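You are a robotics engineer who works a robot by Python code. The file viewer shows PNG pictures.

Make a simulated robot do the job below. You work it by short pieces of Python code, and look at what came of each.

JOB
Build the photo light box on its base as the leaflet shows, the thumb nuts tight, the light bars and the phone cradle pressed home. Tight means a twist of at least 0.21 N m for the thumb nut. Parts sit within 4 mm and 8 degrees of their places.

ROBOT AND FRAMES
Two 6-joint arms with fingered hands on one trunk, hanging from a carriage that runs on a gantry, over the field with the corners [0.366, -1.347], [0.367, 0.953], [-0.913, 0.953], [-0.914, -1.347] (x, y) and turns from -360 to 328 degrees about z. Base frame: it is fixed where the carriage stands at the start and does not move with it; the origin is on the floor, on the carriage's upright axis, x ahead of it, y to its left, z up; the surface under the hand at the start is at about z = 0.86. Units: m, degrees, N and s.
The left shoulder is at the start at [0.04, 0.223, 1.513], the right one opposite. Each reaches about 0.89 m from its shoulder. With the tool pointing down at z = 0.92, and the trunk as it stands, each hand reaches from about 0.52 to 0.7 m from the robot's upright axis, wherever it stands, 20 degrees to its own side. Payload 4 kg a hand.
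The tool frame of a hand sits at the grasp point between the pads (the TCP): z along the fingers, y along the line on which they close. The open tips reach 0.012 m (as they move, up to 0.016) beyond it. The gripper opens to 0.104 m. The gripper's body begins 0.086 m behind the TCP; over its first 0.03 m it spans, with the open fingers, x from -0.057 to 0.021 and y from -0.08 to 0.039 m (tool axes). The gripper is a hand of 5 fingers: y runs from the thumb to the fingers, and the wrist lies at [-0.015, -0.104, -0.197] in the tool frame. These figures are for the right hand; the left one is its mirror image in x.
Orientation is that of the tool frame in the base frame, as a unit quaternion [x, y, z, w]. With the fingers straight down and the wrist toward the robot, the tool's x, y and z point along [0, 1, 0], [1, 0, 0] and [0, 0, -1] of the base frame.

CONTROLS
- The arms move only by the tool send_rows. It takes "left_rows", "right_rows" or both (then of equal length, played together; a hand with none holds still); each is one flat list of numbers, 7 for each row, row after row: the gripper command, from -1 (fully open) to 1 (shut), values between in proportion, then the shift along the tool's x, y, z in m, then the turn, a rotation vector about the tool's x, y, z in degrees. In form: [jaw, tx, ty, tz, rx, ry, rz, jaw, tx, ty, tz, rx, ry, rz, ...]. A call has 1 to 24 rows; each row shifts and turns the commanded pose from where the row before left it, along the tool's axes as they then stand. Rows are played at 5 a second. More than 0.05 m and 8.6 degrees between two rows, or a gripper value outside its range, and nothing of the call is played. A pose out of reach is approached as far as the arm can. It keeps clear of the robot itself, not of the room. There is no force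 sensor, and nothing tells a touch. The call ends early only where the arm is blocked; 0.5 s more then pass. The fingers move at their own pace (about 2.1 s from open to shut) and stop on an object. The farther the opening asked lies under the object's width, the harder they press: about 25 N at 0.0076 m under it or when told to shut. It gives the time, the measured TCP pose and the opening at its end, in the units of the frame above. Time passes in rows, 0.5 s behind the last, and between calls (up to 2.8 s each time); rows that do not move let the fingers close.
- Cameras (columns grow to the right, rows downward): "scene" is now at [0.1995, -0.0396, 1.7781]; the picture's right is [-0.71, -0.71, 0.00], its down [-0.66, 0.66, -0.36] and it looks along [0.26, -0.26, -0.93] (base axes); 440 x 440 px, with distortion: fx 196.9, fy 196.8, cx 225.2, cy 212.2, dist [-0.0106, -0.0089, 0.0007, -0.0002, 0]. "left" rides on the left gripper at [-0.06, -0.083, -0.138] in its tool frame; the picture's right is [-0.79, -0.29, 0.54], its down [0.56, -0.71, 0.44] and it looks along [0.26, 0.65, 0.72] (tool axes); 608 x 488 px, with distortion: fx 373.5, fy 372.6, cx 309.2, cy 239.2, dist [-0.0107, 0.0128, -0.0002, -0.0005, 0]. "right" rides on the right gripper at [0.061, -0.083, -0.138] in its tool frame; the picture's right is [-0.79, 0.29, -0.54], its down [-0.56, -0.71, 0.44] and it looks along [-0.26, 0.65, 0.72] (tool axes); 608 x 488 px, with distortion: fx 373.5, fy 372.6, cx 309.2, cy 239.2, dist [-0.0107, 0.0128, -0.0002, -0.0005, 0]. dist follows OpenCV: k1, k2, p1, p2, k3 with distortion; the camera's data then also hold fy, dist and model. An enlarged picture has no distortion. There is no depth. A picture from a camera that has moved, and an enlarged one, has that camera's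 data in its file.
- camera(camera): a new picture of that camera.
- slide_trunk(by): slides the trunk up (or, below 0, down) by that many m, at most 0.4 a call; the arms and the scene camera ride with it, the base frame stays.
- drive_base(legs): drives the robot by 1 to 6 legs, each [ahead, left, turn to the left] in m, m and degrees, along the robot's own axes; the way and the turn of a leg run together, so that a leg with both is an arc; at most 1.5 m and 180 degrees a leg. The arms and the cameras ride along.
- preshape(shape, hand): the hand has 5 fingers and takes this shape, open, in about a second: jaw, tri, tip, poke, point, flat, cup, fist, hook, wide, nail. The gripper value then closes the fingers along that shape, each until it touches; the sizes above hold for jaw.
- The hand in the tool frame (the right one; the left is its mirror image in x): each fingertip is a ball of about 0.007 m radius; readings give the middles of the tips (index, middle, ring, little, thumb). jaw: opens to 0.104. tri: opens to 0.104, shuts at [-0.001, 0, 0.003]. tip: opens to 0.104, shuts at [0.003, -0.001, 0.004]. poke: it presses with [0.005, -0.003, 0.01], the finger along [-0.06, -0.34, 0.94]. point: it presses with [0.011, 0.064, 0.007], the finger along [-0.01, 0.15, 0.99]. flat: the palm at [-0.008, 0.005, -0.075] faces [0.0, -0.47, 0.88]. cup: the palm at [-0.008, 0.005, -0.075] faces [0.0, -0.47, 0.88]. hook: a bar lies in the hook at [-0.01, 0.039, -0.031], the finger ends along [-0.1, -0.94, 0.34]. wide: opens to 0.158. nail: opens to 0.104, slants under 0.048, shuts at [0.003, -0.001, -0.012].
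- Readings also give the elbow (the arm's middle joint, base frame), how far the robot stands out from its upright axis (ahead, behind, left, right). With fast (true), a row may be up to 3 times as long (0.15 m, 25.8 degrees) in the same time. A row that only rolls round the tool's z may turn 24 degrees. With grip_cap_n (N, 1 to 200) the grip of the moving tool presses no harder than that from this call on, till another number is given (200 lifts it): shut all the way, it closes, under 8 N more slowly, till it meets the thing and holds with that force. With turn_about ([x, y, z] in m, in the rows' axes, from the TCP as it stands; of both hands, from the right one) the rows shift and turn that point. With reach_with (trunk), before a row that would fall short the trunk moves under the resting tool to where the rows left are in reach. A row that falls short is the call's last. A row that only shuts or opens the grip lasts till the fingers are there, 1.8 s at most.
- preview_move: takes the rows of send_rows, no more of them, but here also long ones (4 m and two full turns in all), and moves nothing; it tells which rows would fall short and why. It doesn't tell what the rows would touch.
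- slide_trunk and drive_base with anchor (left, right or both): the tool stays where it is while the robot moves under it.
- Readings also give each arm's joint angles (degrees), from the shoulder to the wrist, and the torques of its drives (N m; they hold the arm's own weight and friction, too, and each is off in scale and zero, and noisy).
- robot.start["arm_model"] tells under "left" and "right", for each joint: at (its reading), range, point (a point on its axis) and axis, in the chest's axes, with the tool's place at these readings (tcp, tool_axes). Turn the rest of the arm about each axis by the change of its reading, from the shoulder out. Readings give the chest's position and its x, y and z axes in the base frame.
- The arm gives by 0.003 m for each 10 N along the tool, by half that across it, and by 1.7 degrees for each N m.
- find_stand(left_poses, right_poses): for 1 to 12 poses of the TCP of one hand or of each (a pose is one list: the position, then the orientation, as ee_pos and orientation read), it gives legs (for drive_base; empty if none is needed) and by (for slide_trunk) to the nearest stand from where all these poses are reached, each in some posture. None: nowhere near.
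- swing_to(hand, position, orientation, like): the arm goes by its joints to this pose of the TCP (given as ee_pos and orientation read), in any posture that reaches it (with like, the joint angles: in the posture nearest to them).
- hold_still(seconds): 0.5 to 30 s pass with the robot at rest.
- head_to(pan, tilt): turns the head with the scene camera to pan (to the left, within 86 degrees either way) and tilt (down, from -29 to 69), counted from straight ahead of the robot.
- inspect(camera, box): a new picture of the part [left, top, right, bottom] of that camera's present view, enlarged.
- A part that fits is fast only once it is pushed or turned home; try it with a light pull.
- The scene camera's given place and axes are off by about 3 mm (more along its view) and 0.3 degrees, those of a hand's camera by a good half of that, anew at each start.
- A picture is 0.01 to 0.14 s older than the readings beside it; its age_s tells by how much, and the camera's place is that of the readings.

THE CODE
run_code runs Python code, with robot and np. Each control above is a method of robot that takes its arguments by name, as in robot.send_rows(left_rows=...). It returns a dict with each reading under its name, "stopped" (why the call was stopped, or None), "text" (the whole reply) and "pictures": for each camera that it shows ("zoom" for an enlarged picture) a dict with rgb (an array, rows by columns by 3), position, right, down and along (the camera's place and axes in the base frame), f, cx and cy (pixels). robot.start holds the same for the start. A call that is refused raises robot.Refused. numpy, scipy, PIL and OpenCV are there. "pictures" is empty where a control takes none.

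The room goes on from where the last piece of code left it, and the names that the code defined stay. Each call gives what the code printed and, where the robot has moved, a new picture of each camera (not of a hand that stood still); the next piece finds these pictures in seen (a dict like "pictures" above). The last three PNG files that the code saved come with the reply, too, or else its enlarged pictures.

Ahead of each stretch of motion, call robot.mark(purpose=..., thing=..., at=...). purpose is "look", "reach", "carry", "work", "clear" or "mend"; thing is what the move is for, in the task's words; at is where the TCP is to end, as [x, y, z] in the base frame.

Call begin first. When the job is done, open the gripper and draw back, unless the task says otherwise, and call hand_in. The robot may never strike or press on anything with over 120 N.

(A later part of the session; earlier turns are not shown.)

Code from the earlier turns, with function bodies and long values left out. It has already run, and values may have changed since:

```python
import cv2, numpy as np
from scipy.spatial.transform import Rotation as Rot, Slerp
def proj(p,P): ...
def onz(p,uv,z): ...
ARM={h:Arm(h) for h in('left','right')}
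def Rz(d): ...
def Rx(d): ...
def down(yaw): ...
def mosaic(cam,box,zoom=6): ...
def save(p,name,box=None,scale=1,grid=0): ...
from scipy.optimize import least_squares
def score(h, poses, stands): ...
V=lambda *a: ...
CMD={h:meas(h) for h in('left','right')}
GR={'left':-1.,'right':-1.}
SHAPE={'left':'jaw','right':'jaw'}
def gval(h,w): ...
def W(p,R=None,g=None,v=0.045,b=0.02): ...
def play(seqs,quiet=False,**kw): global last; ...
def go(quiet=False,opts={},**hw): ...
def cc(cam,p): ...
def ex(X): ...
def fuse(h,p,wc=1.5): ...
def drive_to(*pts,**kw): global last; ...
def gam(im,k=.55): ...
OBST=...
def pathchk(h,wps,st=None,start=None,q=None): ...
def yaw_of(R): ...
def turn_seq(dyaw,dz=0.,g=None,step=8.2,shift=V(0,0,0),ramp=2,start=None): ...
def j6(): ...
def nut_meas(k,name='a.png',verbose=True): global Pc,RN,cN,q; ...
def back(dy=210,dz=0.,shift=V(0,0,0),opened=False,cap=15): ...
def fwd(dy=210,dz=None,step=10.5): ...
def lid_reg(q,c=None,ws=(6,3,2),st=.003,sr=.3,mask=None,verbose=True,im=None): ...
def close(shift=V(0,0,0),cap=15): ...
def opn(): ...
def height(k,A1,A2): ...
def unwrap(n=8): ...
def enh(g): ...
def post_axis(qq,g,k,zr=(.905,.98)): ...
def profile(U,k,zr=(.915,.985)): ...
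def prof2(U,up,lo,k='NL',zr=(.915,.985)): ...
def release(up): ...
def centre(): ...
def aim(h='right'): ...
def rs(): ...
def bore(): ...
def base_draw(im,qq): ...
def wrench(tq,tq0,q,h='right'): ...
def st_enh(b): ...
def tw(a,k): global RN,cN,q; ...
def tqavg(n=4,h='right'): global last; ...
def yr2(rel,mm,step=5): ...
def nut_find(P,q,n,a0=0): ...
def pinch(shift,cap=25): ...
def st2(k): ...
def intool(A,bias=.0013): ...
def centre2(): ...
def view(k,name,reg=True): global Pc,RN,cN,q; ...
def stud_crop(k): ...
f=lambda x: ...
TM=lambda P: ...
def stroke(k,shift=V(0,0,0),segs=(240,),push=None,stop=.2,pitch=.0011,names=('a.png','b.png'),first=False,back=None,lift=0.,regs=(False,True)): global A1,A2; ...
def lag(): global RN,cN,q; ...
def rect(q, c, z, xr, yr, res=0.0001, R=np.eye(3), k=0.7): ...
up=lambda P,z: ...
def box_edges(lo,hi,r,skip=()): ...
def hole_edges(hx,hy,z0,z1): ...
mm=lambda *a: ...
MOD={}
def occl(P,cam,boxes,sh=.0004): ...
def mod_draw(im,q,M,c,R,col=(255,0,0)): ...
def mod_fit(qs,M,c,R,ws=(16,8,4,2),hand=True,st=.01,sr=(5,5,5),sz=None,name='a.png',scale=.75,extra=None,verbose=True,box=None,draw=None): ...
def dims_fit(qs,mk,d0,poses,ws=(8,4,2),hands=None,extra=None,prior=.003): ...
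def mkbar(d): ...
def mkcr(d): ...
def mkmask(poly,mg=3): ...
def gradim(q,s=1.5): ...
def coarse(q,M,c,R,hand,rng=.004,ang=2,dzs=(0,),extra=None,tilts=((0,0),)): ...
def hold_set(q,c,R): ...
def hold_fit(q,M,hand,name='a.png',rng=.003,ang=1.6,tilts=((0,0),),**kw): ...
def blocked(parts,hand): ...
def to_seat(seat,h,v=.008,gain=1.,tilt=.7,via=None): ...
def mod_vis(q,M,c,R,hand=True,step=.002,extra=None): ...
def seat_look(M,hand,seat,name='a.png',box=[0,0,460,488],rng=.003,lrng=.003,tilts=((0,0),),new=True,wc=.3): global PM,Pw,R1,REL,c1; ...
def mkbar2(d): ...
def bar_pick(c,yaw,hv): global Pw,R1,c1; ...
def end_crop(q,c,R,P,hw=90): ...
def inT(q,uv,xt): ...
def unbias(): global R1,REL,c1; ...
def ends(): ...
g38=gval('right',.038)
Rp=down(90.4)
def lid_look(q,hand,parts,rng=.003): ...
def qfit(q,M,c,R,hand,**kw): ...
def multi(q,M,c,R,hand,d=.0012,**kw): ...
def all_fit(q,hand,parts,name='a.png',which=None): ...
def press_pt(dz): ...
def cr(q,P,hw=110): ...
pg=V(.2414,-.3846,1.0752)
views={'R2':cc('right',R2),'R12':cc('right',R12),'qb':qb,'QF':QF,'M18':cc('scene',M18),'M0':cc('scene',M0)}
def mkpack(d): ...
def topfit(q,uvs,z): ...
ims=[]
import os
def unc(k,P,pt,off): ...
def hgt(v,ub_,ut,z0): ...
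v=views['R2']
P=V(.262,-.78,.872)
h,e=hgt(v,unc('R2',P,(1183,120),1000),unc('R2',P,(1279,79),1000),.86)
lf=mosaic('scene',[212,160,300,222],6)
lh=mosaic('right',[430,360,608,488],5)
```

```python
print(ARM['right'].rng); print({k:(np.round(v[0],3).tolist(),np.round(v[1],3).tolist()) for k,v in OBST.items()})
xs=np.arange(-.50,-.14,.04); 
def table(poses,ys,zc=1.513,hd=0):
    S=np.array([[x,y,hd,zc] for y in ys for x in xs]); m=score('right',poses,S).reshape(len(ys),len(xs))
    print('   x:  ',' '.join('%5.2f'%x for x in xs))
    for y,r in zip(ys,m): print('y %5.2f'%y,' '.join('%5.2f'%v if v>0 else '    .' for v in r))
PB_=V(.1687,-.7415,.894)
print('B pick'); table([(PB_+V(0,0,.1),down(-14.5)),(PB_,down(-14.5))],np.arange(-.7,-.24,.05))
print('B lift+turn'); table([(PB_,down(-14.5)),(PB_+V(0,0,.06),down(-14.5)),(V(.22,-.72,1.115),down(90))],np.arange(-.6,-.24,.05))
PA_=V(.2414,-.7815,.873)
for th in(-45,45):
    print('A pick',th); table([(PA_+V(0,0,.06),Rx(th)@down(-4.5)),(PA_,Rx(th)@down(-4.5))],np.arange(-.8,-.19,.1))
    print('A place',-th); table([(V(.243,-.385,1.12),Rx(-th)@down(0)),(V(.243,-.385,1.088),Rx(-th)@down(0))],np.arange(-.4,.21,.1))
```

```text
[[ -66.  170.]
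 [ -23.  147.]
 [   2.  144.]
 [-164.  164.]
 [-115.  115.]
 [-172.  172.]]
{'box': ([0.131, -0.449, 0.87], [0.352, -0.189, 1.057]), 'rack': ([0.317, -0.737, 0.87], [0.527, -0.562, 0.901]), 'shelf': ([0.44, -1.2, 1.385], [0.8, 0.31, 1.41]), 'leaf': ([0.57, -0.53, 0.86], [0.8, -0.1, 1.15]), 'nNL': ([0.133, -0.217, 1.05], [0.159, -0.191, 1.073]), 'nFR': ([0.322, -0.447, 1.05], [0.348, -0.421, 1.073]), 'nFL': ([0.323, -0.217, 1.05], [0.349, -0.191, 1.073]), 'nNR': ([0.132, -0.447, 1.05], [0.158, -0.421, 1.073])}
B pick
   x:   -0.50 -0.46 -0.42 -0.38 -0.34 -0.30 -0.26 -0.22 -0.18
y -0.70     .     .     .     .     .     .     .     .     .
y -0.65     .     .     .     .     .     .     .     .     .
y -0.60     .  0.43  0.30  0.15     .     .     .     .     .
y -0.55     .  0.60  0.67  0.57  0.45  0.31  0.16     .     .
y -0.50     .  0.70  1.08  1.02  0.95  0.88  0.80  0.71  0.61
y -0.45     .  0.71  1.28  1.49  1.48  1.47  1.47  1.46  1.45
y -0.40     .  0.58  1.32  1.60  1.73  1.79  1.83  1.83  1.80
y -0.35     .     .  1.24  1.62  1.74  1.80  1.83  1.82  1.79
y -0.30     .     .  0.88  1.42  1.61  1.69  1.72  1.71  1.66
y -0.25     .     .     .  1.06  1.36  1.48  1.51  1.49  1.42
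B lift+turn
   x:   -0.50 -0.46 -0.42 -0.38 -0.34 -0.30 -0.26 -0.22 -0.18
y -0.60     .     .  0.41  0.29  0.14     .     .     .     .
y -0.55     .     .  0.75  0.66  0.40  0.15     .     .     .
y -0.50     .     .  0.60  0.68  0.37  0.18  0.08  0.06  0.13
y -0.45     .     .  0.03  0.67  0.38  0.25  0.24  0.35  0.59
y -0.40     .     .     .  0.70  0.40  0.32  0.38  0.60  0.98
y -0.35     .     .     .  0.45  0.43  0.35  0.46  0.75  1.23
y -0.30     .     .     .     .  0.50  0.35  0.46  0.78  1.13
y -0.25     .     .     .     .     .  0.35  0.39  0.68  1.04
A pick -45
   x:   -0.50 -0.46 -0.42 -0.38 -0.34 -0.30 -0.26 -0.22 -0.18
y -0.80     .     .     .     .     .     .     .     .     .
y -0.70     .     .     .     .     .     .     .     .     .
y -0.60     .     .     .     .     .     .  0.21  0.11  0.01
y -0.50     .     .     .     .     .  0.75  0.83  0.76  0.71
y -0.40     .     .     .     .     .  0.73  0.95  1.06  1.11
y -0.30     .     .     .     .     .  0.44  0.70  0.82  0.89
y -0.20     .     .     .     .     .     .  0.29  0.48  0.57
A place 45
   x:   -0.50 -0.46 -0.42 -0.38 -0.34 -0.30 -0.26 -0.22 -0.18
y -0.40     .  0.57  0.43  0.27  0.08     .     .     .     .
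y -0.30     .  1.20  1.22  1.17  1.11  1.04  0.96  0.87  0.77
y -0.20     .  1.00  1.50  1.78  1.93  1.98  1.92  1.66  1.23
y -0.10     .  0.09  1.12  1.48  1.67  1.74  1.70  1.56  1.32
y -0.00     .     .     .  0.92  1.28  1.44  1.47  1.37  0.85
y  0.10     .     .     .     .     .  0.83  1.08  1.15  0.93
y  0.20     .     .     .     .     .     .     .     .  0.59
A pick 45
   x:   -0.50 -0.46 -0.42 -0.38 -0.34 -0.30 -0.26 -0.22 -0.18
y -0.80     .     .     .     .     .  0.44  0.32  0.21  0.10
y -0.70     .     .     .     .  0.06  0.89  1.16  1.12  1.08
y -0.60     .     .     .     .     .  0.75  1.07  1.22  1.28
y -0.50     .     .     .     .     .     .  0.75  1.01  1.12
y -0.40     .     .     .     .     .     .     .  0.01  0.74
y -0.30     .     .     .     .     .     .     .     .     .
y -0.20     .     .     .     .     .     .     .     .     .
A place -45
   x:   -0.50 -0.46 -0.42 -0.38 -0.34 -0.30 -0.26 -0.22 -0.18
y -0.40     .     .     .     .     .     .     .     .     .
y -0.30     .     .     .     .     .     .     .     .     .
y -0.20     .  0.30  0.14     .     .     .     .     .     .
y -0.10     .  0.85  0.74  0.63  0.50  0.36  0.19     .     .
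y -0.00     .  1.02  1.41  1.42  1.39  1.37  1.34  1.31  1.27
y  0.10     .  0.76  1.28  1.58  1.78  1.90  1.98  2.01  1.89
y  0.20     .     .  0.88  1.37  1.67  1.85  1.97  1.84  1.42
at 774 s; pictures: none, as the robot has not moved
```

```python
xs=np.arange(-.42,-.14,.03)
PB_=V(.1687,-.7415,.893)
print('B pick ends'); table([(PB_+V(0,0,.08),down(70)),(PB_,down(70))],np.arange(-.45,-.14,.05))
print('B place R'); table([(V(.243,-.385,1.125),down(-5)),(V(.243,-.385,1.09),down(-5))],np.arange(-.35,-.04,.05))
print('B all'); table([(PB_,down(70)),(PB_+V(0,0,.05),down(70)),(V(.21,-.62,1.11),down(30)),(V(.243,-.385,1.125),down(-5)),(V(.243,-.385,1.09),down(-5))],np.arange(-.35,-.14,.05))
for th in(-40,-45,-50):
    print('A pick',th); table([(PA_+V(0,0,.06),Rx(th)@down(-10)),(PA_,Rx(th)@down(-10))],np.arange(-.45,-.19,.05))
print('A place L'); table([(V(.243,-.253,1.125),Rx(45)@down(-5)),(V(.243,-.253,1.088),Rx(45)@down(-5))],np.arange(-.3,.01,.05))
```

```text
B pick ends
   x:   -0.42 -0.39 -0.36 -0.33 -0.30 -0.27 -0.24 -0.21 -0.18 -0.15
y -0.45     .     .  0.74  1.22  1.53  1.76  1.92  2.01  1.87  1.73
y -0.40     .     .     .  0.89  1.27  1.52  1.70  1.83  1.82  1.67
y -0.35     .     .     .  0.10  0.89  1.22  1.44  1.59  1.68  1.58
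y -0.30     .     .     .     .     .  0.77  1.09  1.29  1.42  1.44
y -0.25     .     .     .     .     .     .  0.46  0.86  1.08  1.21
y -0.20     .     .     .     .     .     .     .     .  0.41  0.75
y -0.15     .     .     .     .     .     .     .     .     .     .
B place R
   x:   -0.42 -0.39 -0.36 -0.33 -0.30 -0.27 -0.24 -0.21 -0.18 -0.15
y -0.35     .     .     .     .     .     .     .     .     .     .
y -0.30  0.01     .     .     .     .     .     .     .     .     .
y -0.25  0.36  0.23  0.10     .     .     .     .     .     .     .
y -0.20  0.74  0.66  0.56  0.45  0.33  0.19  0.02     .     .     .
y -0.15  1.16  1.11  1.07  1.01  0.95  0.88  0.80  0.70  0.59  0.47
y -0.10  1.58  1.58  1.59  1.59  1.60  1.61  1.61  1.38  1.03  0.70
y -0.05  1.97  2.02  2.08  2.14  2.07  1.88  1.68  1.40  1.05  0.72
B all
   x:   -0.42 -0.39 -0.36 -0.33 -0.30 -0.27 -0.24 -0.21 -0.18 -0.15
y -0.35     .     .     .     .     .     .     .     .     .     .
y -0.30     .     .     .     .     .     .     .     .     .     .
y -0.25     .     .     .     .     .     .     .     .     .     .
y -0.20     .     .     .     .     .     .     .     .     .     .
y -0.15     .     .     .     .     .     .     .     .     .     .
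A pick -40
   x:   -0.42 -0.39 -0.36 -0.33 -0.30 -0.27 -0.24 -0.21 -0.18 -0.15
y -0.45     .     .     .  0.43  0.83  1.01  1.11  1.14  1.12  1.10
y -0.40     .     .     .  0.39  0.77  0.93  1.02  1.08  1.11  1.13
y -0.35     .     .     .  0.18  0.65  0.82  0.91  0.97  1.01  1.04
y -0.30     .     .     .     .  0.47  0.67  0.78  0.85  0.90  0.93
y -0.25     .     .     .     .  0.10  0.47  0.60  0.69  0.75  0.79
y -0.20     .     .     .     .     .  0.18  0.40  0.49  0.56  0.61
A pick -45
   x:   -0.42 -0.39 -0.36 -0.33 -0.30 -0.27 -0.24 -0.21 -0.18 -0.15
y -0.45     .     .     .     .  0.71  0.98  1.12  1.12  1.10  1.08
y -0.40     .     .     .     .  0.68  0.92  1.05  1.13  1.17  1.21
y -0.35     .     .     .     .  0.58  0.83  0.95  1.03  1.08  1.11
y -0.30     .     .     .     .  0.38  0.68  0.82  0.91  0.96  1.00
y -0.25     .     .     .     .     .  0.48  0.66  0.76  0.82  0.87
y -0.20     .     .     .     .     .     .  0.45  0.58  0.65  0.71
A pick -50
   x:   -0.42 -0.39 -0.36 -0.33 -0.30 -0.27 -0.24 -0.21 -0.18 -0.15
y -0.45     .     .     .     .  0.40  0.86  1.08  1.12  1.09  1.08
y -0.40     .     .     .     .  0.45  0.85  1.05  1.16  1.23  1.28
y -0.35     .     .     .     .  0.34  0.78  0.96  1.07  1.14  1.19
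y -0.30     .     .     .     .     .  0.63  0.84  0.95  1.03  1.08
y -0.25     .     .     .     .     .  0.37  0.67  0.81  0.89  0.96
y -0.20     .     .     .     .     .     .  0.41  0.63  0.73  0.81
A place L
   x:   -0.42 -0.39 -0.36 -0.33 -0.30 -0.27 -0.24 -0.21 -0.18 -0.15
y -0.30  0.12     .     .     .     .     .     .     .     .     .
y -0.25  0.48  0.37  0.24  0.10     .     .     .     .     .     .
y -0.20  0.88  0.80  0.72  0.63  0.52  0.41  0.28  0.13     .     .
y -0.15  1.30  1.27  1.23  1.20  1.16  1.11  1.06  1.00  0.94  0.81
y -0.10  1.66  1.74  1.75  1.77  1.80  1.82  1.76  1.41  1.09  0.79
y -0.05  1.53  1.76  1.91  1.99  2.00  1.95  1.83  1.49  1.17  0.88
y -0.00  1.36  1.61  1.77  1.86  1.89  1.87  1.77  1.63  1.35  1.08
at 774 s; pictures: none, as the robot has not moved
```

```python
robot.mark(purpose='clear',thing='light bar',at=[0.235,-0.385,1.112])
go(right=[W(pg+V(0,0,-.001),Rp,1.,v=.01,b=0)],quiet=True)
play({'right':[(pg+V(0,0,-.001),Rp,g38)]},quiet=True)
w=[W(pg+V(0,0,.02),Rp,g38,v=.03,b=.008),W(V(.225,-.40,1.112),down(78),g38,v=.04)]
print(pathchk('right',w))
go(right=w)
robot.mark(purpose='reach',thing='blue pack',at=[0.169,-0.7415,0.96])
last=robot.preshape(shape='tip',hand='right'); SHAPE['right']='tip'; GR['right']=-1.
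print(last['right_fingertips'],last['right_opening'])
drive_to((-.22,-.31))
```

```text
(5, ((0.061, 'thumb', 'box'), array([ 0.241, -0.385,  1.084])), 0.66)
["right joints allow a turn about the tool's z of: [180.0, -20.0]"]
right t 777.0 p [ 0.2246 -0.3997  1.1116] err mm [-0.4  0.3 -0.4] deg [0.  0.2 0.1] open 0.0387 q [10.9, 41.0, 0.0, 100.7, 77.6, -94.1, -63.4] tq [7.56, 7.46, -0.27, 5.5, -0.13, 0.38, -0.04]
[[0.0108, 0.0576, 0.0029], [-0.0098, -0.0043, -0.0443], [-0.026, -0.0074, -0.0561], [-0.0418, -0.0106, -0.0618], [0.0, -0.0595, 0.0017]] 0.1031
stand [-0.2197 -0.3106  0.0688  1.5122]
left [0.1956 0.0913 1.1003]
right [ 0.2245 -0.6849  1.112 ]
at 780 s; pictures: scene, right, left
```

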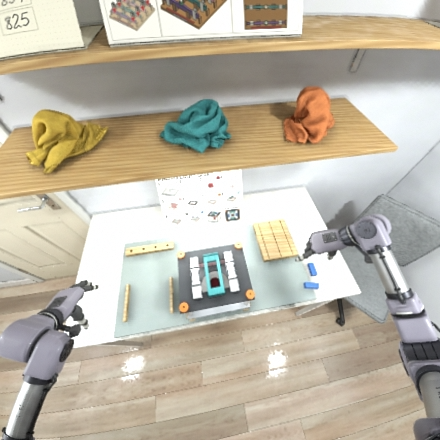

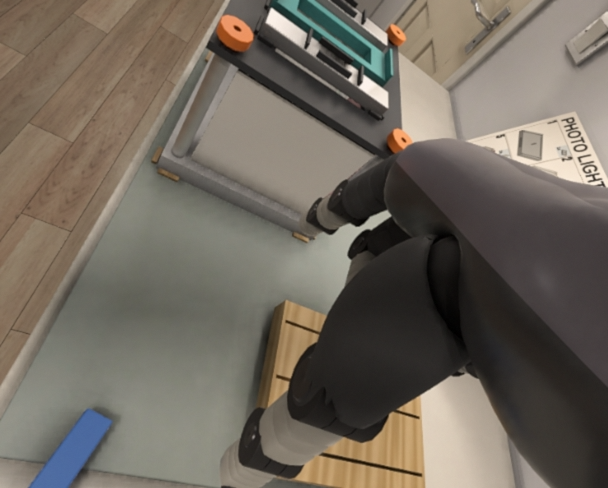

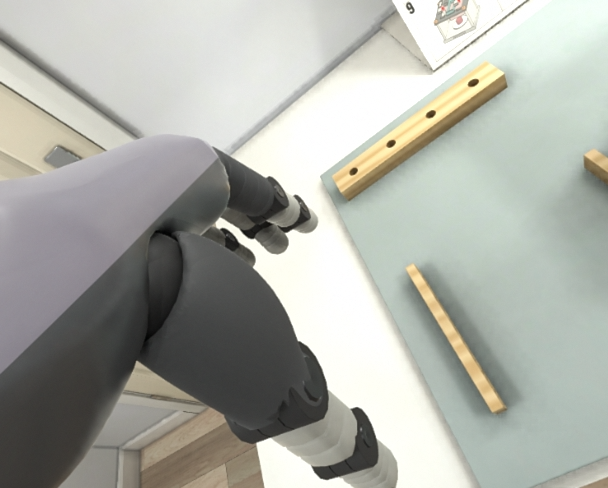

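```python
MS2=mosaic('scene',[280,245,340,305],6); qs2=cc('scene',MS2)
dB,XB=dims_fit([qs2],mkpack,[.0595,.0215,.024],[[.1687,-.7410,75.5,.8728]],ws=(12,8,4,2))
dA,XA=dims_fit([qs2],mkpack,[.0595,.0235,.022],[[.2414,-.7815,-4.5,.86]],ws=(12,8,4,2))
im=gam(qs2['rgb'],.9); im=cv2.resize(im,None,fx=1,fy=1)
mod_draw(im,qs2,mkpack(dB),V(XB[0][0],XB[0][1],XB[0][3]),Rz(XB[0][2])); mod_draw(im,qs2,mkpack(dA),V(XA[0][0],XA[0][1],XA[0][3]),Rz(XA[0][2]))
save(im,'a.png',scale=3)
qh=fuse('right',mosaic('right',[0,0,460,488],3)); save(qh['rgb'],'b.png',scale=.9)
```

```text
dims [59.38 21.63 24.32] [array([ 0.1722, -0.7421, 75.3578,  0.8728])] res 0.23
dims [59.62 23.41 22.2 ] [array([ 0.2452, -0.7832, -4.8638,  0.86  ])] res 0.03
at 780 s; pictures: a.png, b.png
```

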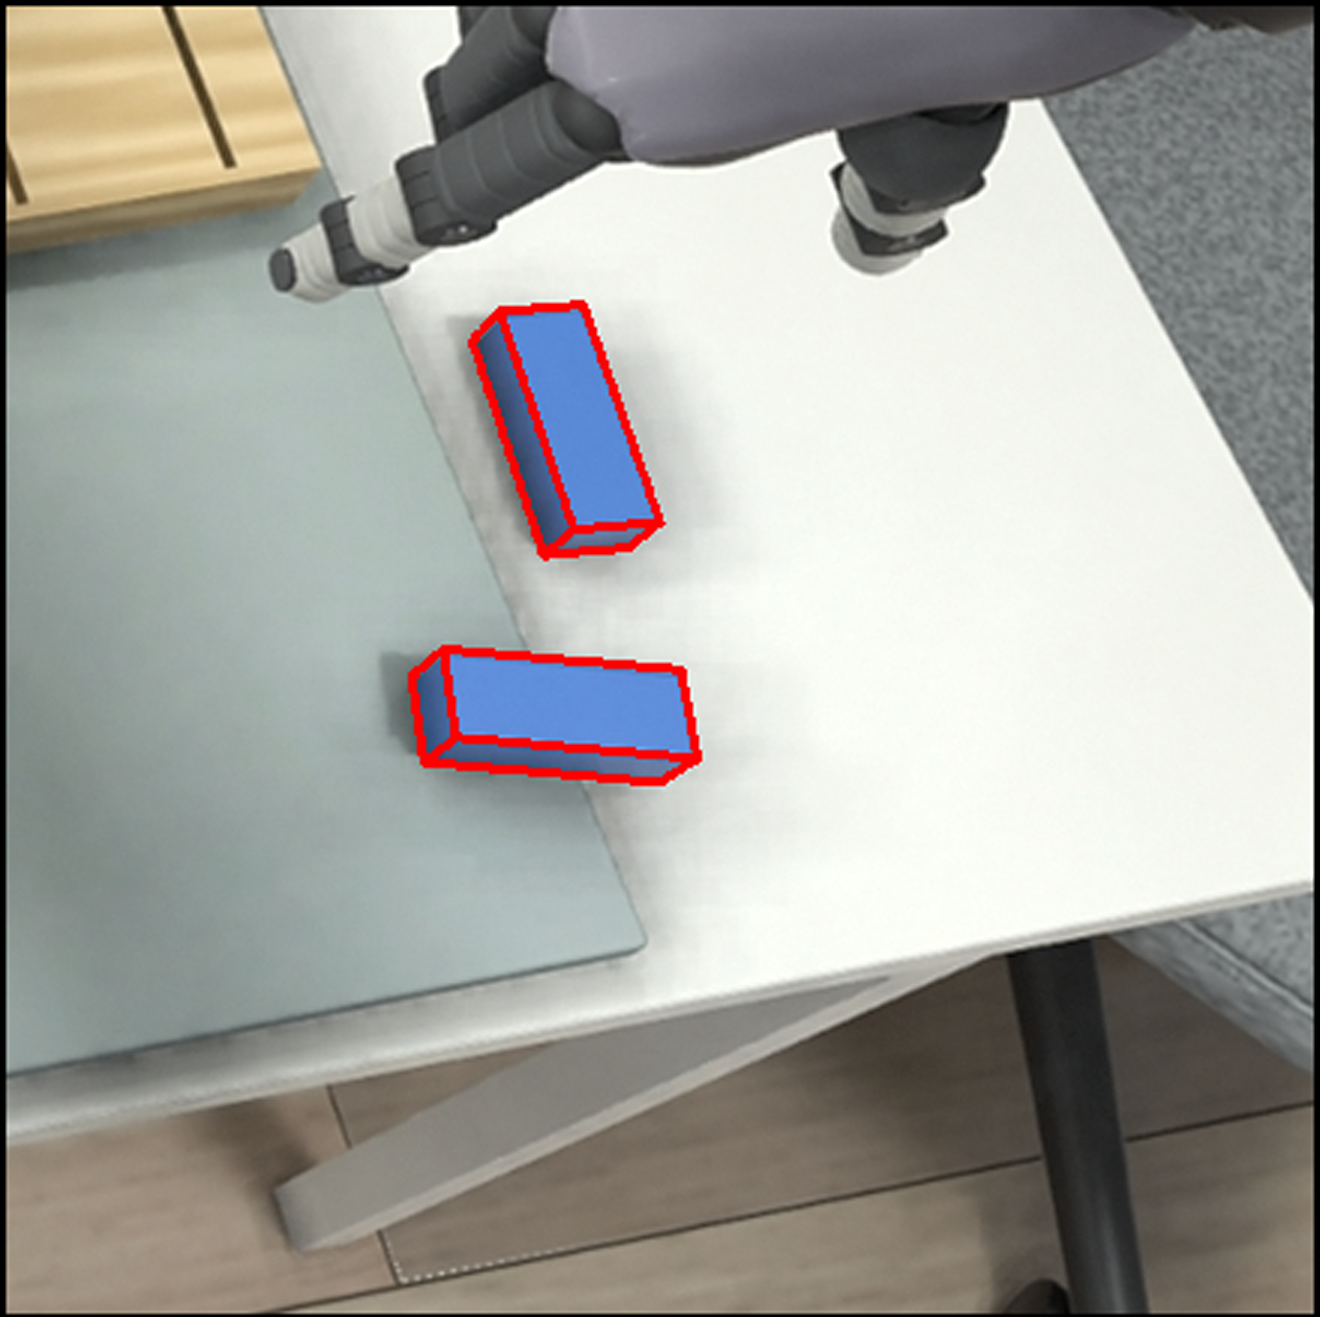

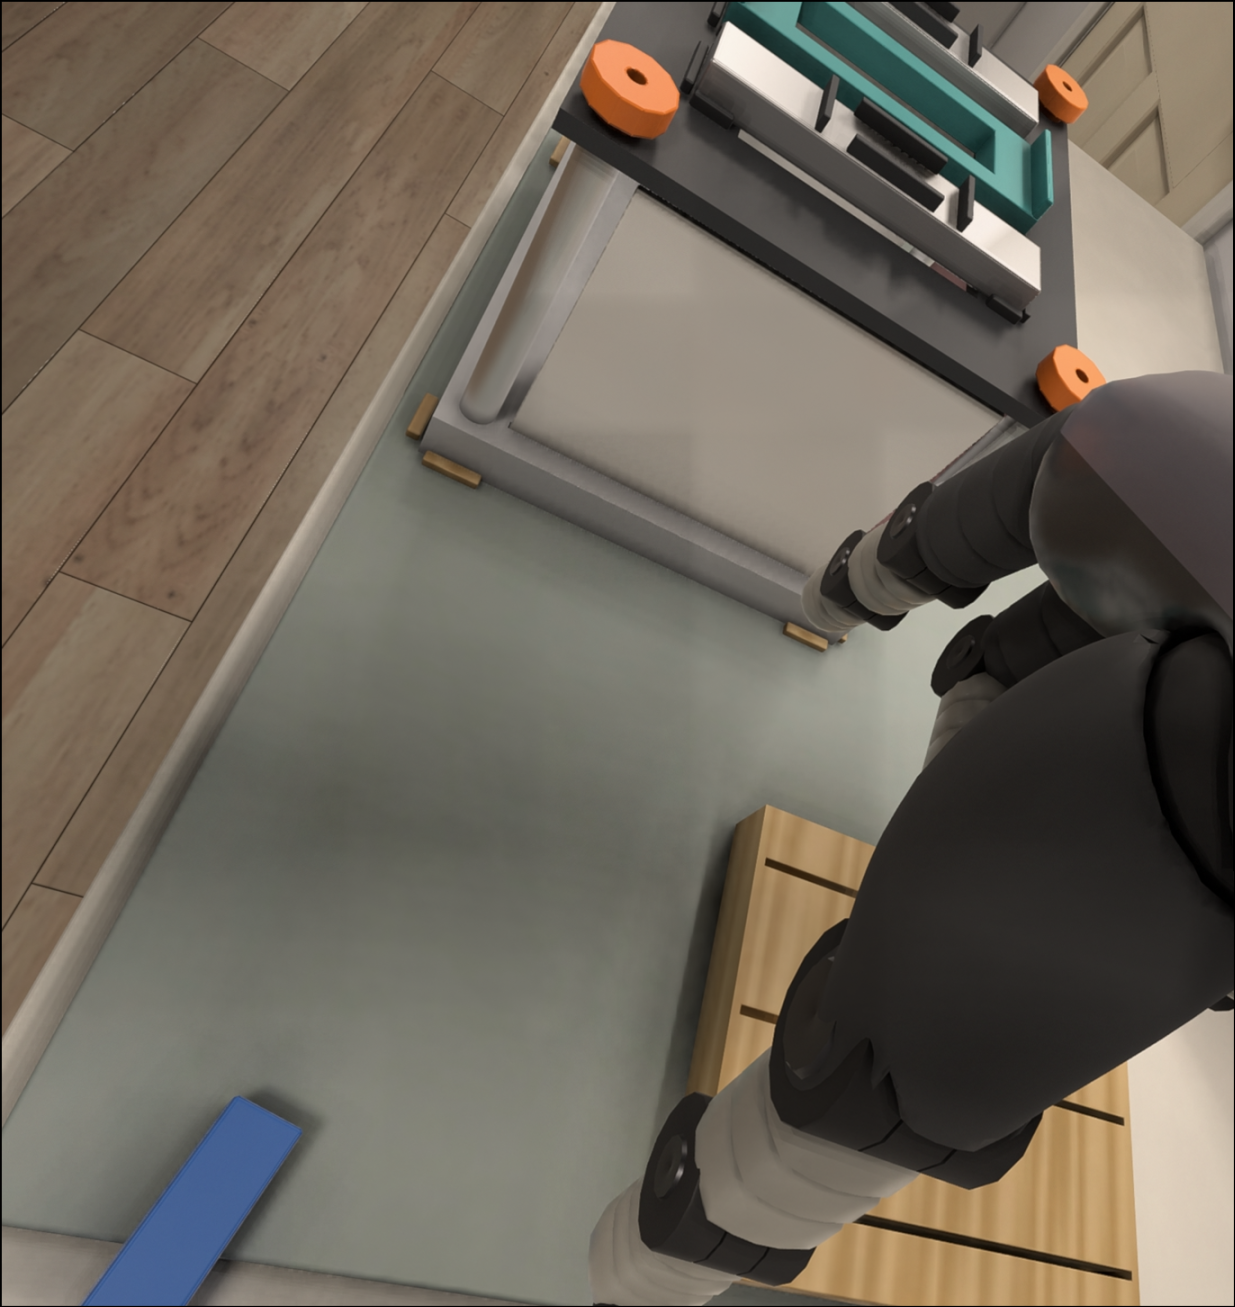

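```python
g76=gval('right',.078)
RB=down(68.5); PCt=V(.0045,-.001,.003)
pB=V(.170,-.741,.8728+.0175)-RB@PCt
robot.mark(purpose='reach',thing='blue pack',at=list(pB))
w=[W(pB+V(0,0,.075),RB,g76,v=.12,b=.04),W(pB+V(0,0,.03),RB,g76,v=.06)]
print(pathchk('right',w)); go(right=w)
print(last['right_fingertips'])
q=fuse('right',mosaic('right',[0,100,460,488],4)); save(q['rgb'],'a.png',scale=.7)
```

```text
(8, ((0.134, 'palm', 'rack'), array([ 0.175, -0.742,  0.923])), 1.46)
["right joints allow a turn about the tool's z of: [250.0, -90.0]"]
right t 782.8 p [ 0.1752 -0.741   0.9233] err mm [0.6 0.7 0. ] deg [-0.1 -0.1 -0.1] open 0.0795 q [3.6, 34.9, 0.0, 74.2, 72.8, -74.9, -85.8] tq [5.97, 7.77, -0.39, 5.39, -0.08, 0.09, 0.07]
[[0.0096, 0.0454, 0.0041], [-0.0102, -0.0046, -0.0481], [-0.0258, -0.0067, -0.0552], [-0.0415, -0.0097, -0.0608], [0.0006, -0.0466, 0.0028]]
at 783 s; pictures: scene, right, a.png
```

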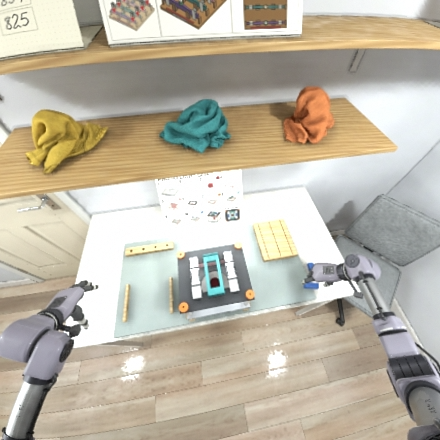

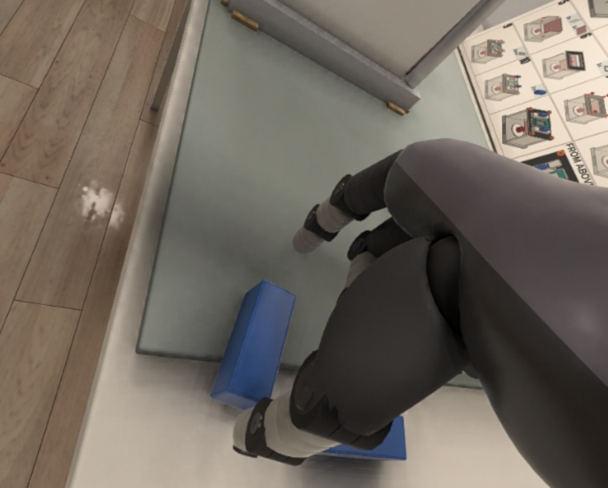

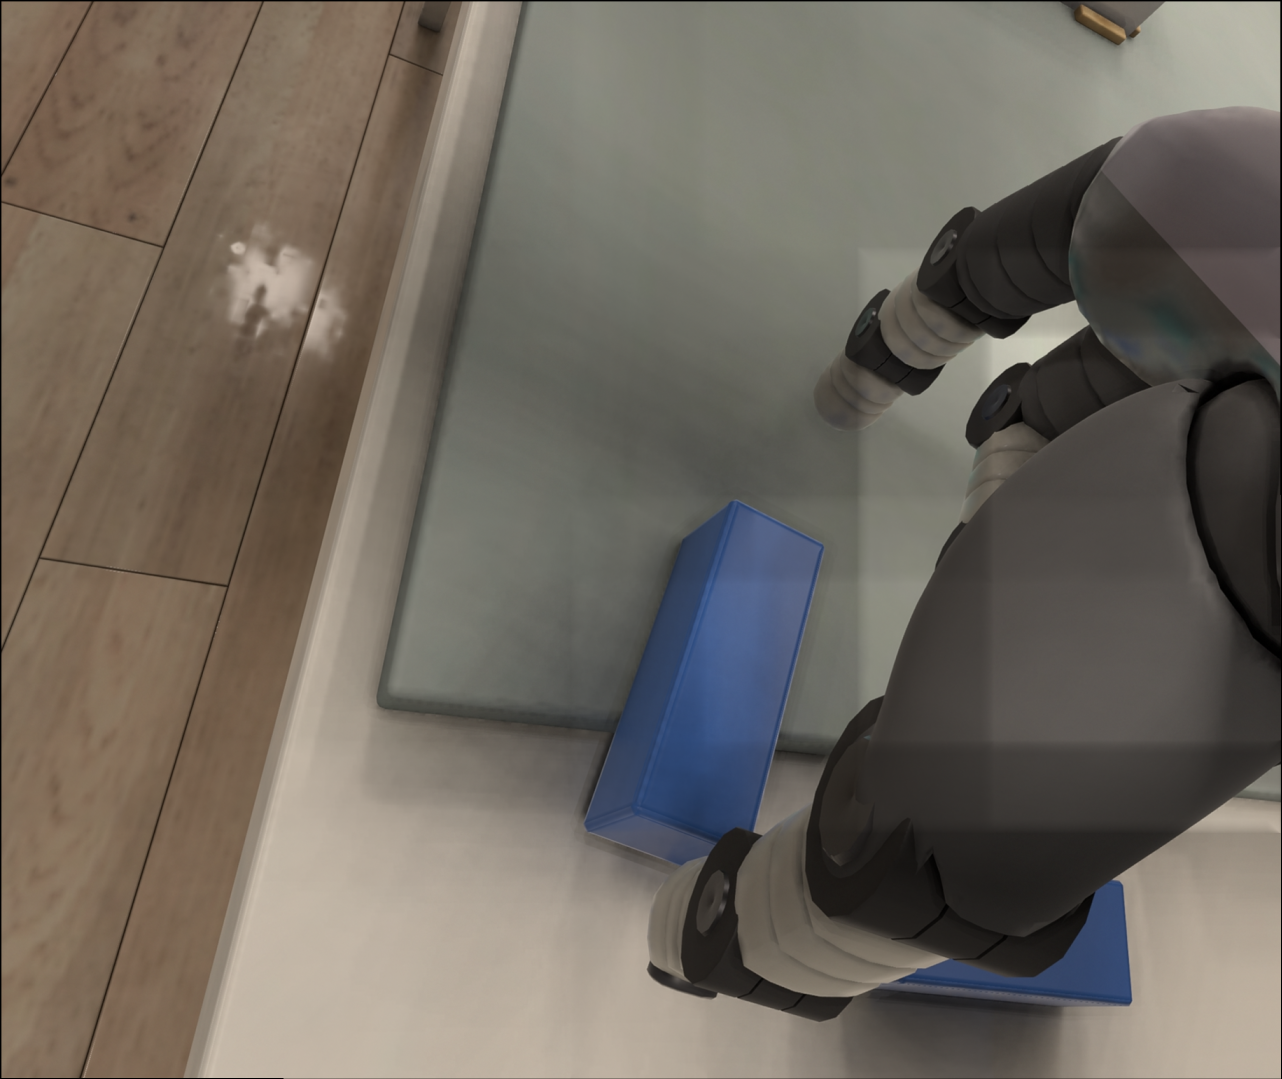

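```python
HT=mkmask([(405,150),(340,172),(286,236),(292,260),(345,262),(316,345),(285,385),(255,392),(228,425),(232,460),(300,470),(400,452),(480,488),(608,488),(608,135),(420,132)])
dB,XB=dims_fit([q],mkpack,[.0598,.022,.024],[[.1705,-.7413,75.4,.8728]],ws=(16,8,4,2),hands=[HT])
im=gam(q['rgb'],.7); mod_draw(im,q,mkpack(dB),V(XB[0][0],XB[0][1],XB[0][3]),Rz(XB[0][2]),(255,255,0)); save(im[650:1350,750:1300],'a.png',scale=2)
```

```text
dims [58.55 23.27 25.01] [array([ 0.1713, -0.7429, 75.3141,  0.8728])] res 0.25
at 783 s; pictures: a.png
```

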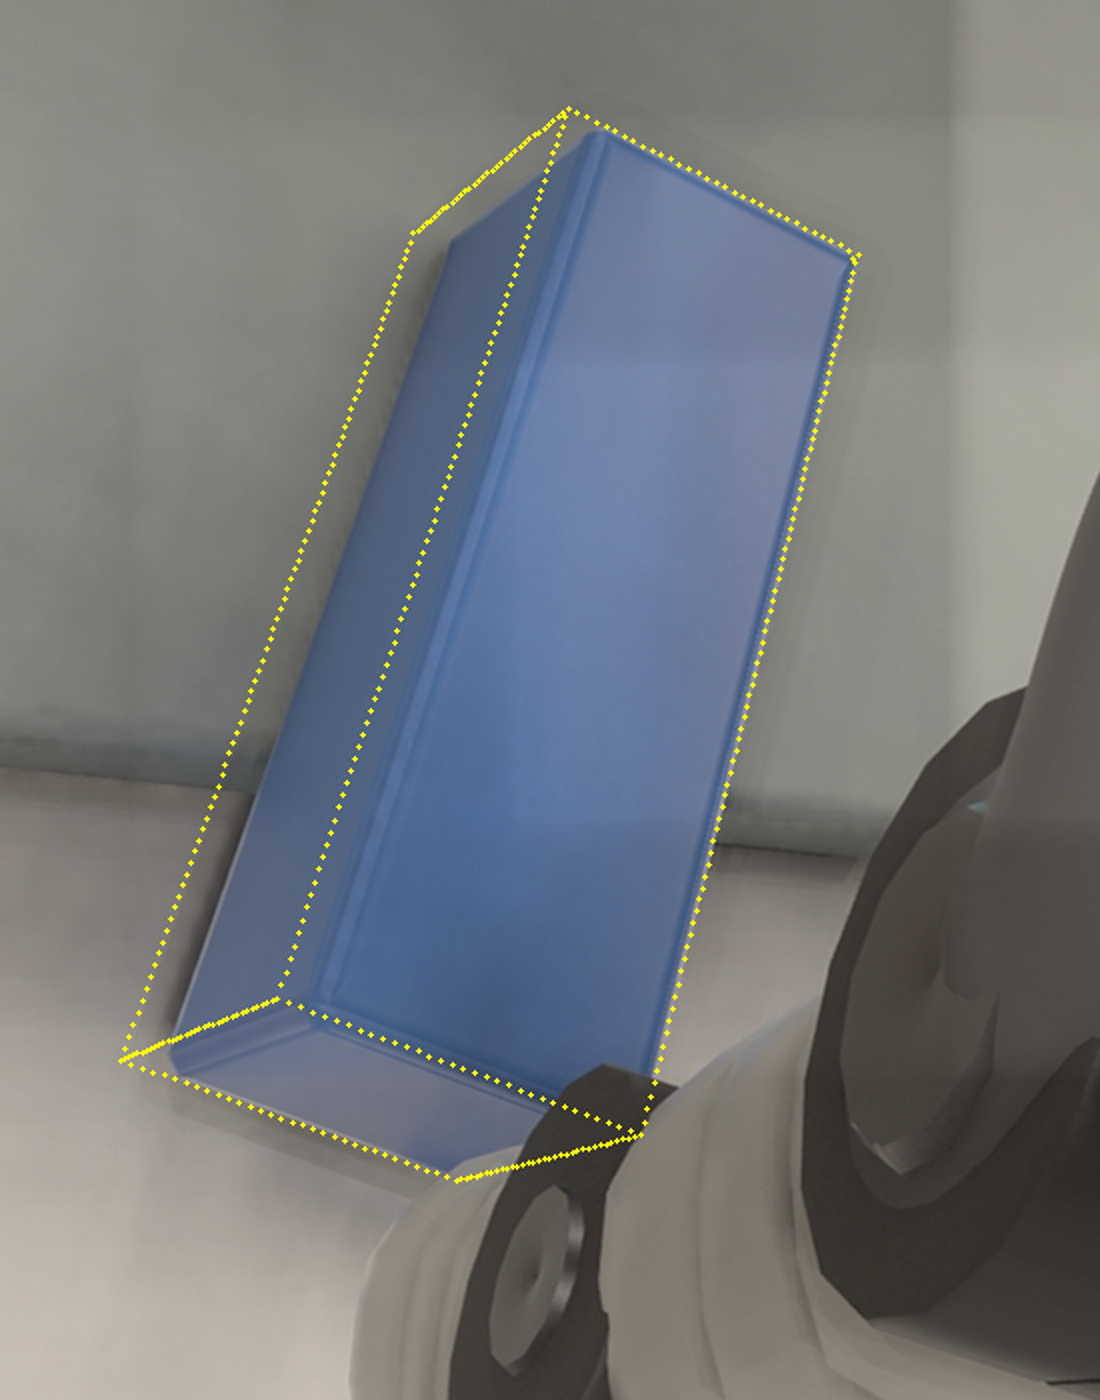

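```python
from scipy.spatial import ConvexHull
from scipy.ndimage import map_coordinates, gaussian_filter
SPH=np.array([[np.cos(a)*np.cos(b),np.sin(a)*np.cos(b),np.sin(b)] for a in np.arange(0,6.28,np.pi/6) for b in np.radians([-90,-60,-30,0,30,60,90])])
def blue_pts(q,c,hand,rad=.045,extra=None):
    im=gaussian_filter(q['rgb'].astype(float),(1,1,0)); s=(im[...,2]-im[...,0])/(im.sum(2)/3+12)
    m=(s>.2).astype(np.uint8); n,lab=cv2.connectedComponents(m); u=proj(q,c)
    yy,xx=np.nonzero(m); k=np.argmin((xx-u[0])**2+(yy-u[1])**2); mm_=(lab==lab[yy[k],xx[k]]).astype(np.uint8)
    cn=max(cv2.findContours(mm_,cv2.RETR_EXTERNAL,cv2.CHAIN_APPROX_NONE)[0],key=len)[:,0].astype(float)
    t=np.roll(cn,-6,0)-np.roll(cn,6,0); nrm=np.c_[t[:,1],-t[:,0]]; nrm/=np.linalg.norm(nrm,axis=1)[:,None]+1e-9
    cn,nrm=cn[::4],nrm[::4]; ts=np.arange(-5,5.01,.25); out=[]
    for p,n_ in zip(cn,nrm):
        xy=p+ts[:,None]*n_; C=np.stack([map_coordinates(im[...,i],[xy[:,1],xy[:,0]],order=1) for i in range(3)],1)
        d=C[:,2]-C[:,0]; g=np.abs(np.gradient(d))**2; out.append(p+n_*(g@ts)/(g.sum()+1e-9))
    out=np.array(out); h,w=m.shape; ok=(out[:,0]>8)&(out[:,0]<w-8)&(out[:,1]>8)&(out[:,1]<h-8)
    if hand: ok&=hand(q,out)
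    if extra: ok&=extra(out)
    return out[ok]
def hull_uv(q,c,R,d,r=.001):
    K=np.array([[sx*(d[0]/2-r),sy*(d[1]/2-r),d[2]/2+sz*(d[2]/2-r)] for sx in(-1,1) for sy in(-1,1) for sz in(-1,1)])
    P=(K[:,None]+r*SPH[None]).reshape(-1,3); return ConvexHull(proj(q,c+P@R.T))
def sil_fit(obs,c0,R0,d0,sp=(.01,.01,.0005),sr=(.3,.3,10),sd=1e-6,r=.001,verbose=True):
    def pose(x): return c0+x[:3],Rot.from_rotvec(x[3:6],degrees=True).as_matrix()@R0,np.array(d0)+x[6:9]
    for fs in (8,2,.7):
        def f(x):
            c,R,d=pose(x); res=[]
            for q_,pts in obs:
                E=hull_uv(q_,c,R,d,r).equations; res.append((pts@E[:,:2].T+E[:,2]).max(1))
            return np.concatenate(res+[x[:3]/np.array(sp)*2,x[3:6]/np.array(sr)*2,x[6:9]/sd*2])
        rho=lambda z:np.vstack([np.where(np.arange(len(z))<len(z)-9,v,w_) for v,w_ in ((np.log1p(z),z),(1/(1+z),1+0*z),(-1/(1+z)**2,0*z))])
        s=least_squares(f,np.zeros(9) if fs==8 else s.x,x_scale=[.001]*3+[1]*3+[min(sd,.001)]*3,loss=rho,f_scale=fs,diff_step=None)
    c,R,d=pose(s.x); e=np.abs(s.fun[:-9]); sdv=np.sqrt(np.diag(np.linalg.inv(s.jac.T@s.jac)))*np.r_[[1e3]*3,[1]*3,[1e3]*3]
    if verbose: print('sil',c.round(4),'rot',Rot.from_matrix(R).as_euler('xyz',degrees=True).round(2),'dims',(d*1e3).round(2),'res',np.median(e).round(2),np.percentile(e,85).round(2),len(e),'sd',sdv.round(2))
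    return c,R,d
def sil_draw(q,pts,c,R,d,name='a.png',hw=330,scale=1.8,more=None):
    im=gam(q['rgb'],.7); mod_draw(im,q,mkpack(d),c,R,(255,255,0))
    for u in pts: cv2.circle(im,(int(round(u[0])),int(round(u[1]))),1,(255,0,0),-1)
    if more: more(im)
    u=proj(q,c+R@V(0,0,d[2]/2)).astype(int); save(im[max(0,u[1]-hw):u[1]+hw,max(0,u[0]-hw):u[0]+hw],name,scale=scale)
pts=blue_pts(q,V(.172,-.743,.89),HT)
cB,RBk,dd=sil_fit([(q,pts)],V(.172,-.743,.8728),Rz(75.3),[.06,.022,.024],sd=.002)
sil_draw(q,pts,cB,RBk,dd)
cB,RBk,dd=sil_fit([(q,pts)],V(.172,-.743,.8728),Rz(75.3),[.06,.022,.024],sp=(.01,.01,.005))
```

```text
sil [ 0.1732 -0.7419  0.8728] rot [ 0.05 -0.02 75.14] dims [57.77 21.61 23.76] res 0.11 0.63 286 sd [0.12 0.08 0.25 0.14 0.14 0.06 0.13 0.08 0.16]
sil [ 0.1743 -0.7418  0.87  ] rot [-0.06  0.   75.12] dims [60. 22. 24.] res 0.12 1.16 286 sd [0.09 0.11 0.2  0.14 0.12 0.06 0.   0.   0.  ]
at 783 s; pictures: a.png
```

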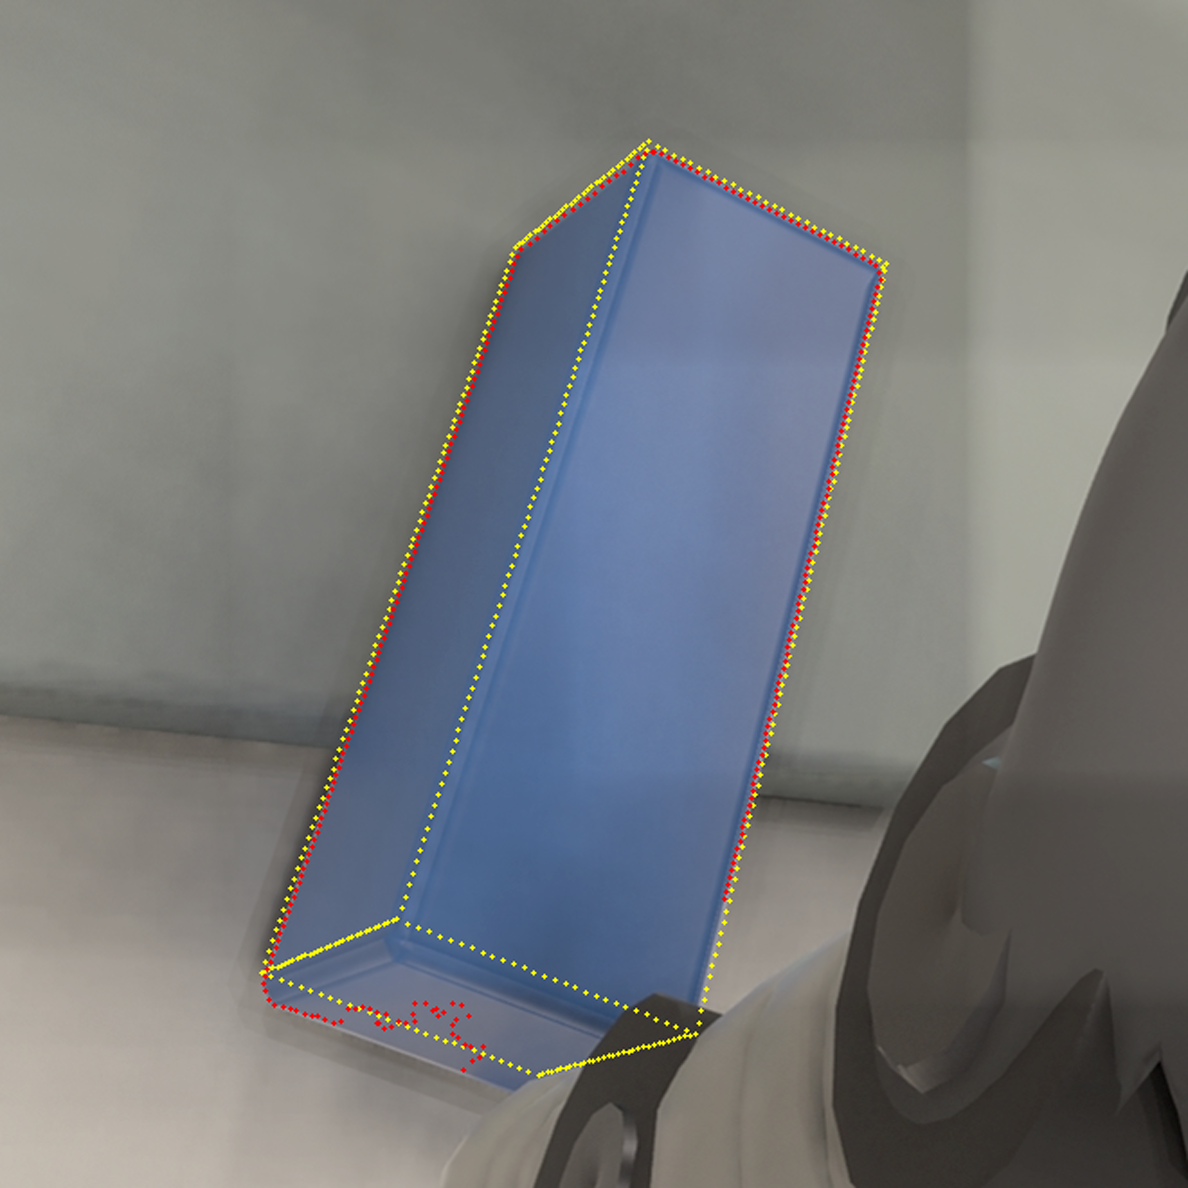

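```python
def blue_pts(q,c,hand,th=.06,extra=None):
    im=gaussian_filter(q['rgb'].astype(float),(1,1,0)); L=im.sum(2)/3+12; s=(im[...,2]-im[...,0])/L; s2=(im[...,2]-im[...,1])/L
    m=((s>th)&(s2>th*.8)).astype(np.uint8); m=cv2.morphologyEx(m,cv2.MORPH_OPEN,np.ones((5,5),np.uint8)); n,lab=cv2.connectedComponents(m); u=proj(q,c)
    yy,xx=np.nonzero(m); k=np.argmin((xx-u[0])**2+(yy-u[1])**2); mm_=(lab==lab[yy[k],xx[k]]).astype(np.uint8)
    cn=max(cv2.findContours(mm_,cv2.RETR_EXTERNAL,cv2.CHAIN_APPROX_NONE)[0],key=len)[:,0].astype(float)
    t=np.roll(cn,-6,0)-np.roll(cn,6,0); nrm=np.c_[t[:,1],-t[:,0]]; nrm/=np.linalg.norm(nrm,axis=1)[:,None]+1e-9
    cn,nrm=cn[::4],nrm[::4]; ts=np.arange(-5,5.01,.25); out=[]
    D=im[...,2]-im[...,0]
    for p,n_ in zip(cn,nrm):
        xy=p+ts[:,None]*n_; d=map_coordinates(D,[xy[:,1],xy[:,0]],order=1); g=np.abs(np.gradient(d))**2; out.append(p+n_*(g@ts)/(g.sum()+1e-9))
    out=np.array(out); h,w=m.shape; ok=(out[:,0]>8)&(out[:,0]<w-8)&(out[:,1]>8)&(out[:,1]<h-8)
    if hand: ok&=hand(q,out)
    if extra: ok&=extra(out)
    return out[ok]
pts=blue_pts(q,V(.172,-.743,.89),HT)
cB,RBk,dd=sil_fit([(q,pts)],V(.172,-.743,.8728),Rz(75.3),[.06,.022,.024],sd=.002)
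sil_draw(q,pts,cB,RBk,dd)
cB,RBk,dd=sil_fit([(q,pts)],V(.172,-.743,.8728),Rz(75.3),[.06,.022,.024],sp=(.01,.01,.005))
```

```text
sil [ 0.173  -0.7427  0.8728] rot [ 0.05 -0.02 75.12] dims [59.53 21.61 23.77] res 0.08 0.2 271 sd [0.12 0.08 0.25 0.14 0.13 0.06 0.13 0.07 0.16]
sil [ 0.1739 -0.7423  0.8709] rot [-0.47 -0.04 75.13] dims [60. 22. 24.] res 0.2 0.41 271 sd [0.05 0.04 0.12 0.14 0.09 0.06 0.   0.   0.  ]
at 783 s; pictures: a.png
```

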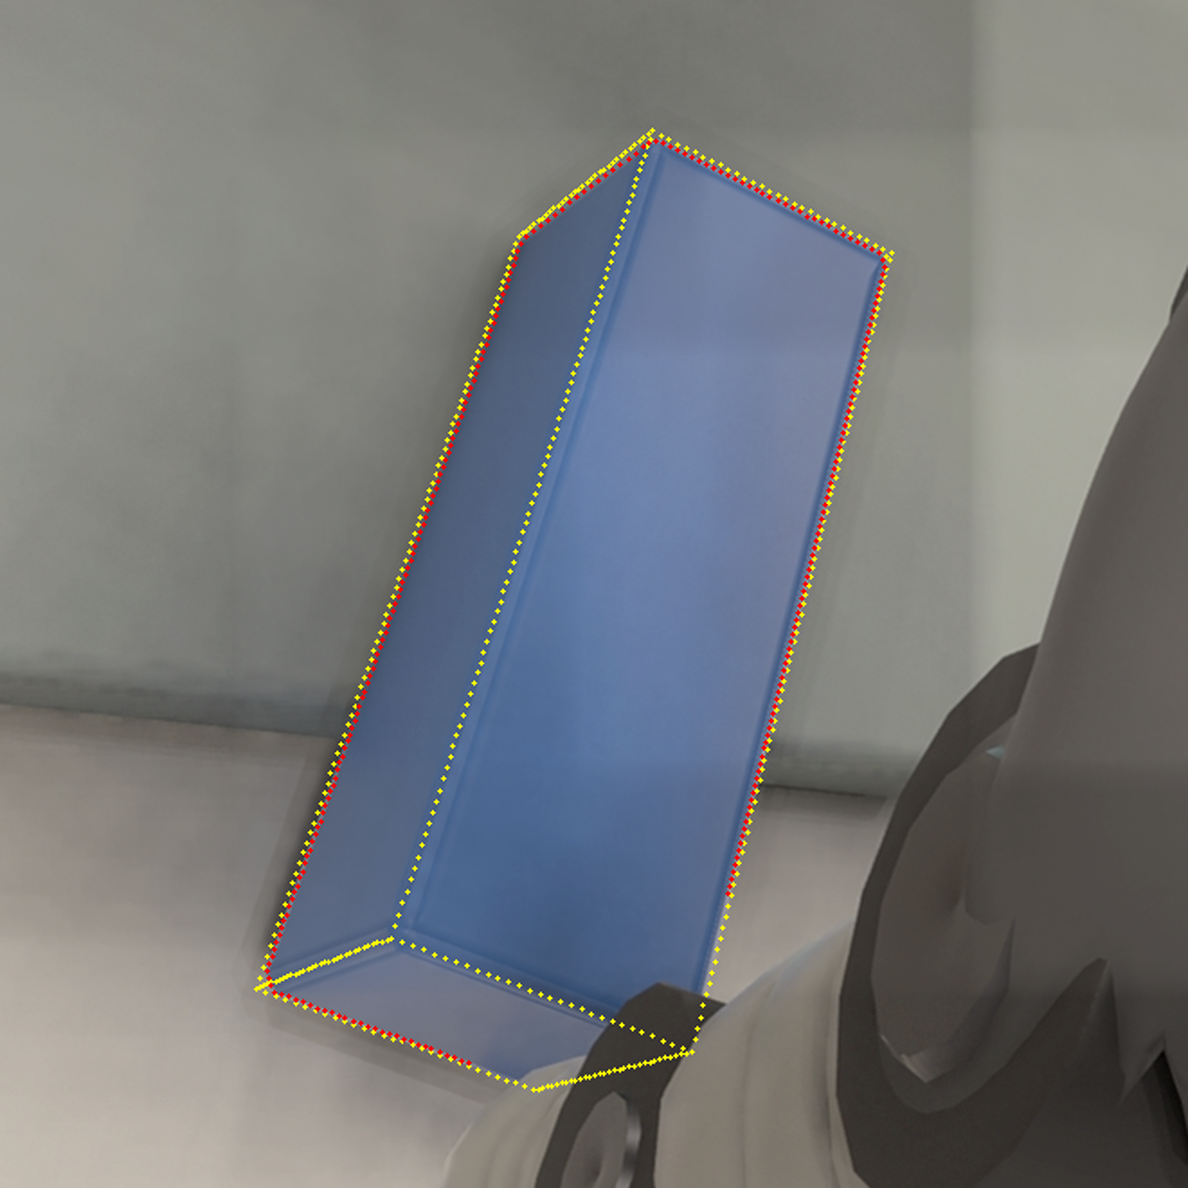

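```python
DP=V(.0596,.0216,.0237); MOD['pack']=mkpack(DP)
RB=down(68.4); PCt=V(.0046,-.0005,.0035)
tgt=V(.173,-.7427,.8728+.0172)-RB@PCt
pB=CMD['right'][0]+(tgt-q['tp'])
robot.mark(purpose='reach',thing='blue pack',at=list(pB))
go(right=[W(pB+V(0,0,.015),RB,g76,v=.03,b=.006),W(pB,RB,g76,v=.03)],quiet=True)
play({'right':[(pB,RB,1.)]},grip_cap_n=12)
print(last['right_fingertips'])
q=fuse('right',mosaic('right',[100,150,460,488],4)); save(q['rgb'],'a.png',scale=.8)
```

```text
["right joints allow a turn about the tool's z of: [250.0, -50.0]"]
right t 785.8 p [ 0.1761 -0.7451  0.8929] err mm [-1.4 -0.7 -0. ] deg [-0.  -0.1  0. ] open 0.054 q [7.9, 31.9, 0.0, 64.0, 70.9, -74.0, -92.6] tq [7.29, 7.81, -0.48, 5.42, -0.02, -0.05, 0.02]
[[0.0078, 0.0309, 0.0042], [-0.0102, -0.004, -0.0545], [-0.0261, -0.0066, -0.0617], [-0.042, -0.0096, -0.0657], [-0.0008, -0.038, 0.0024]]
at 786 s; pictures: scene, right, a.png
```

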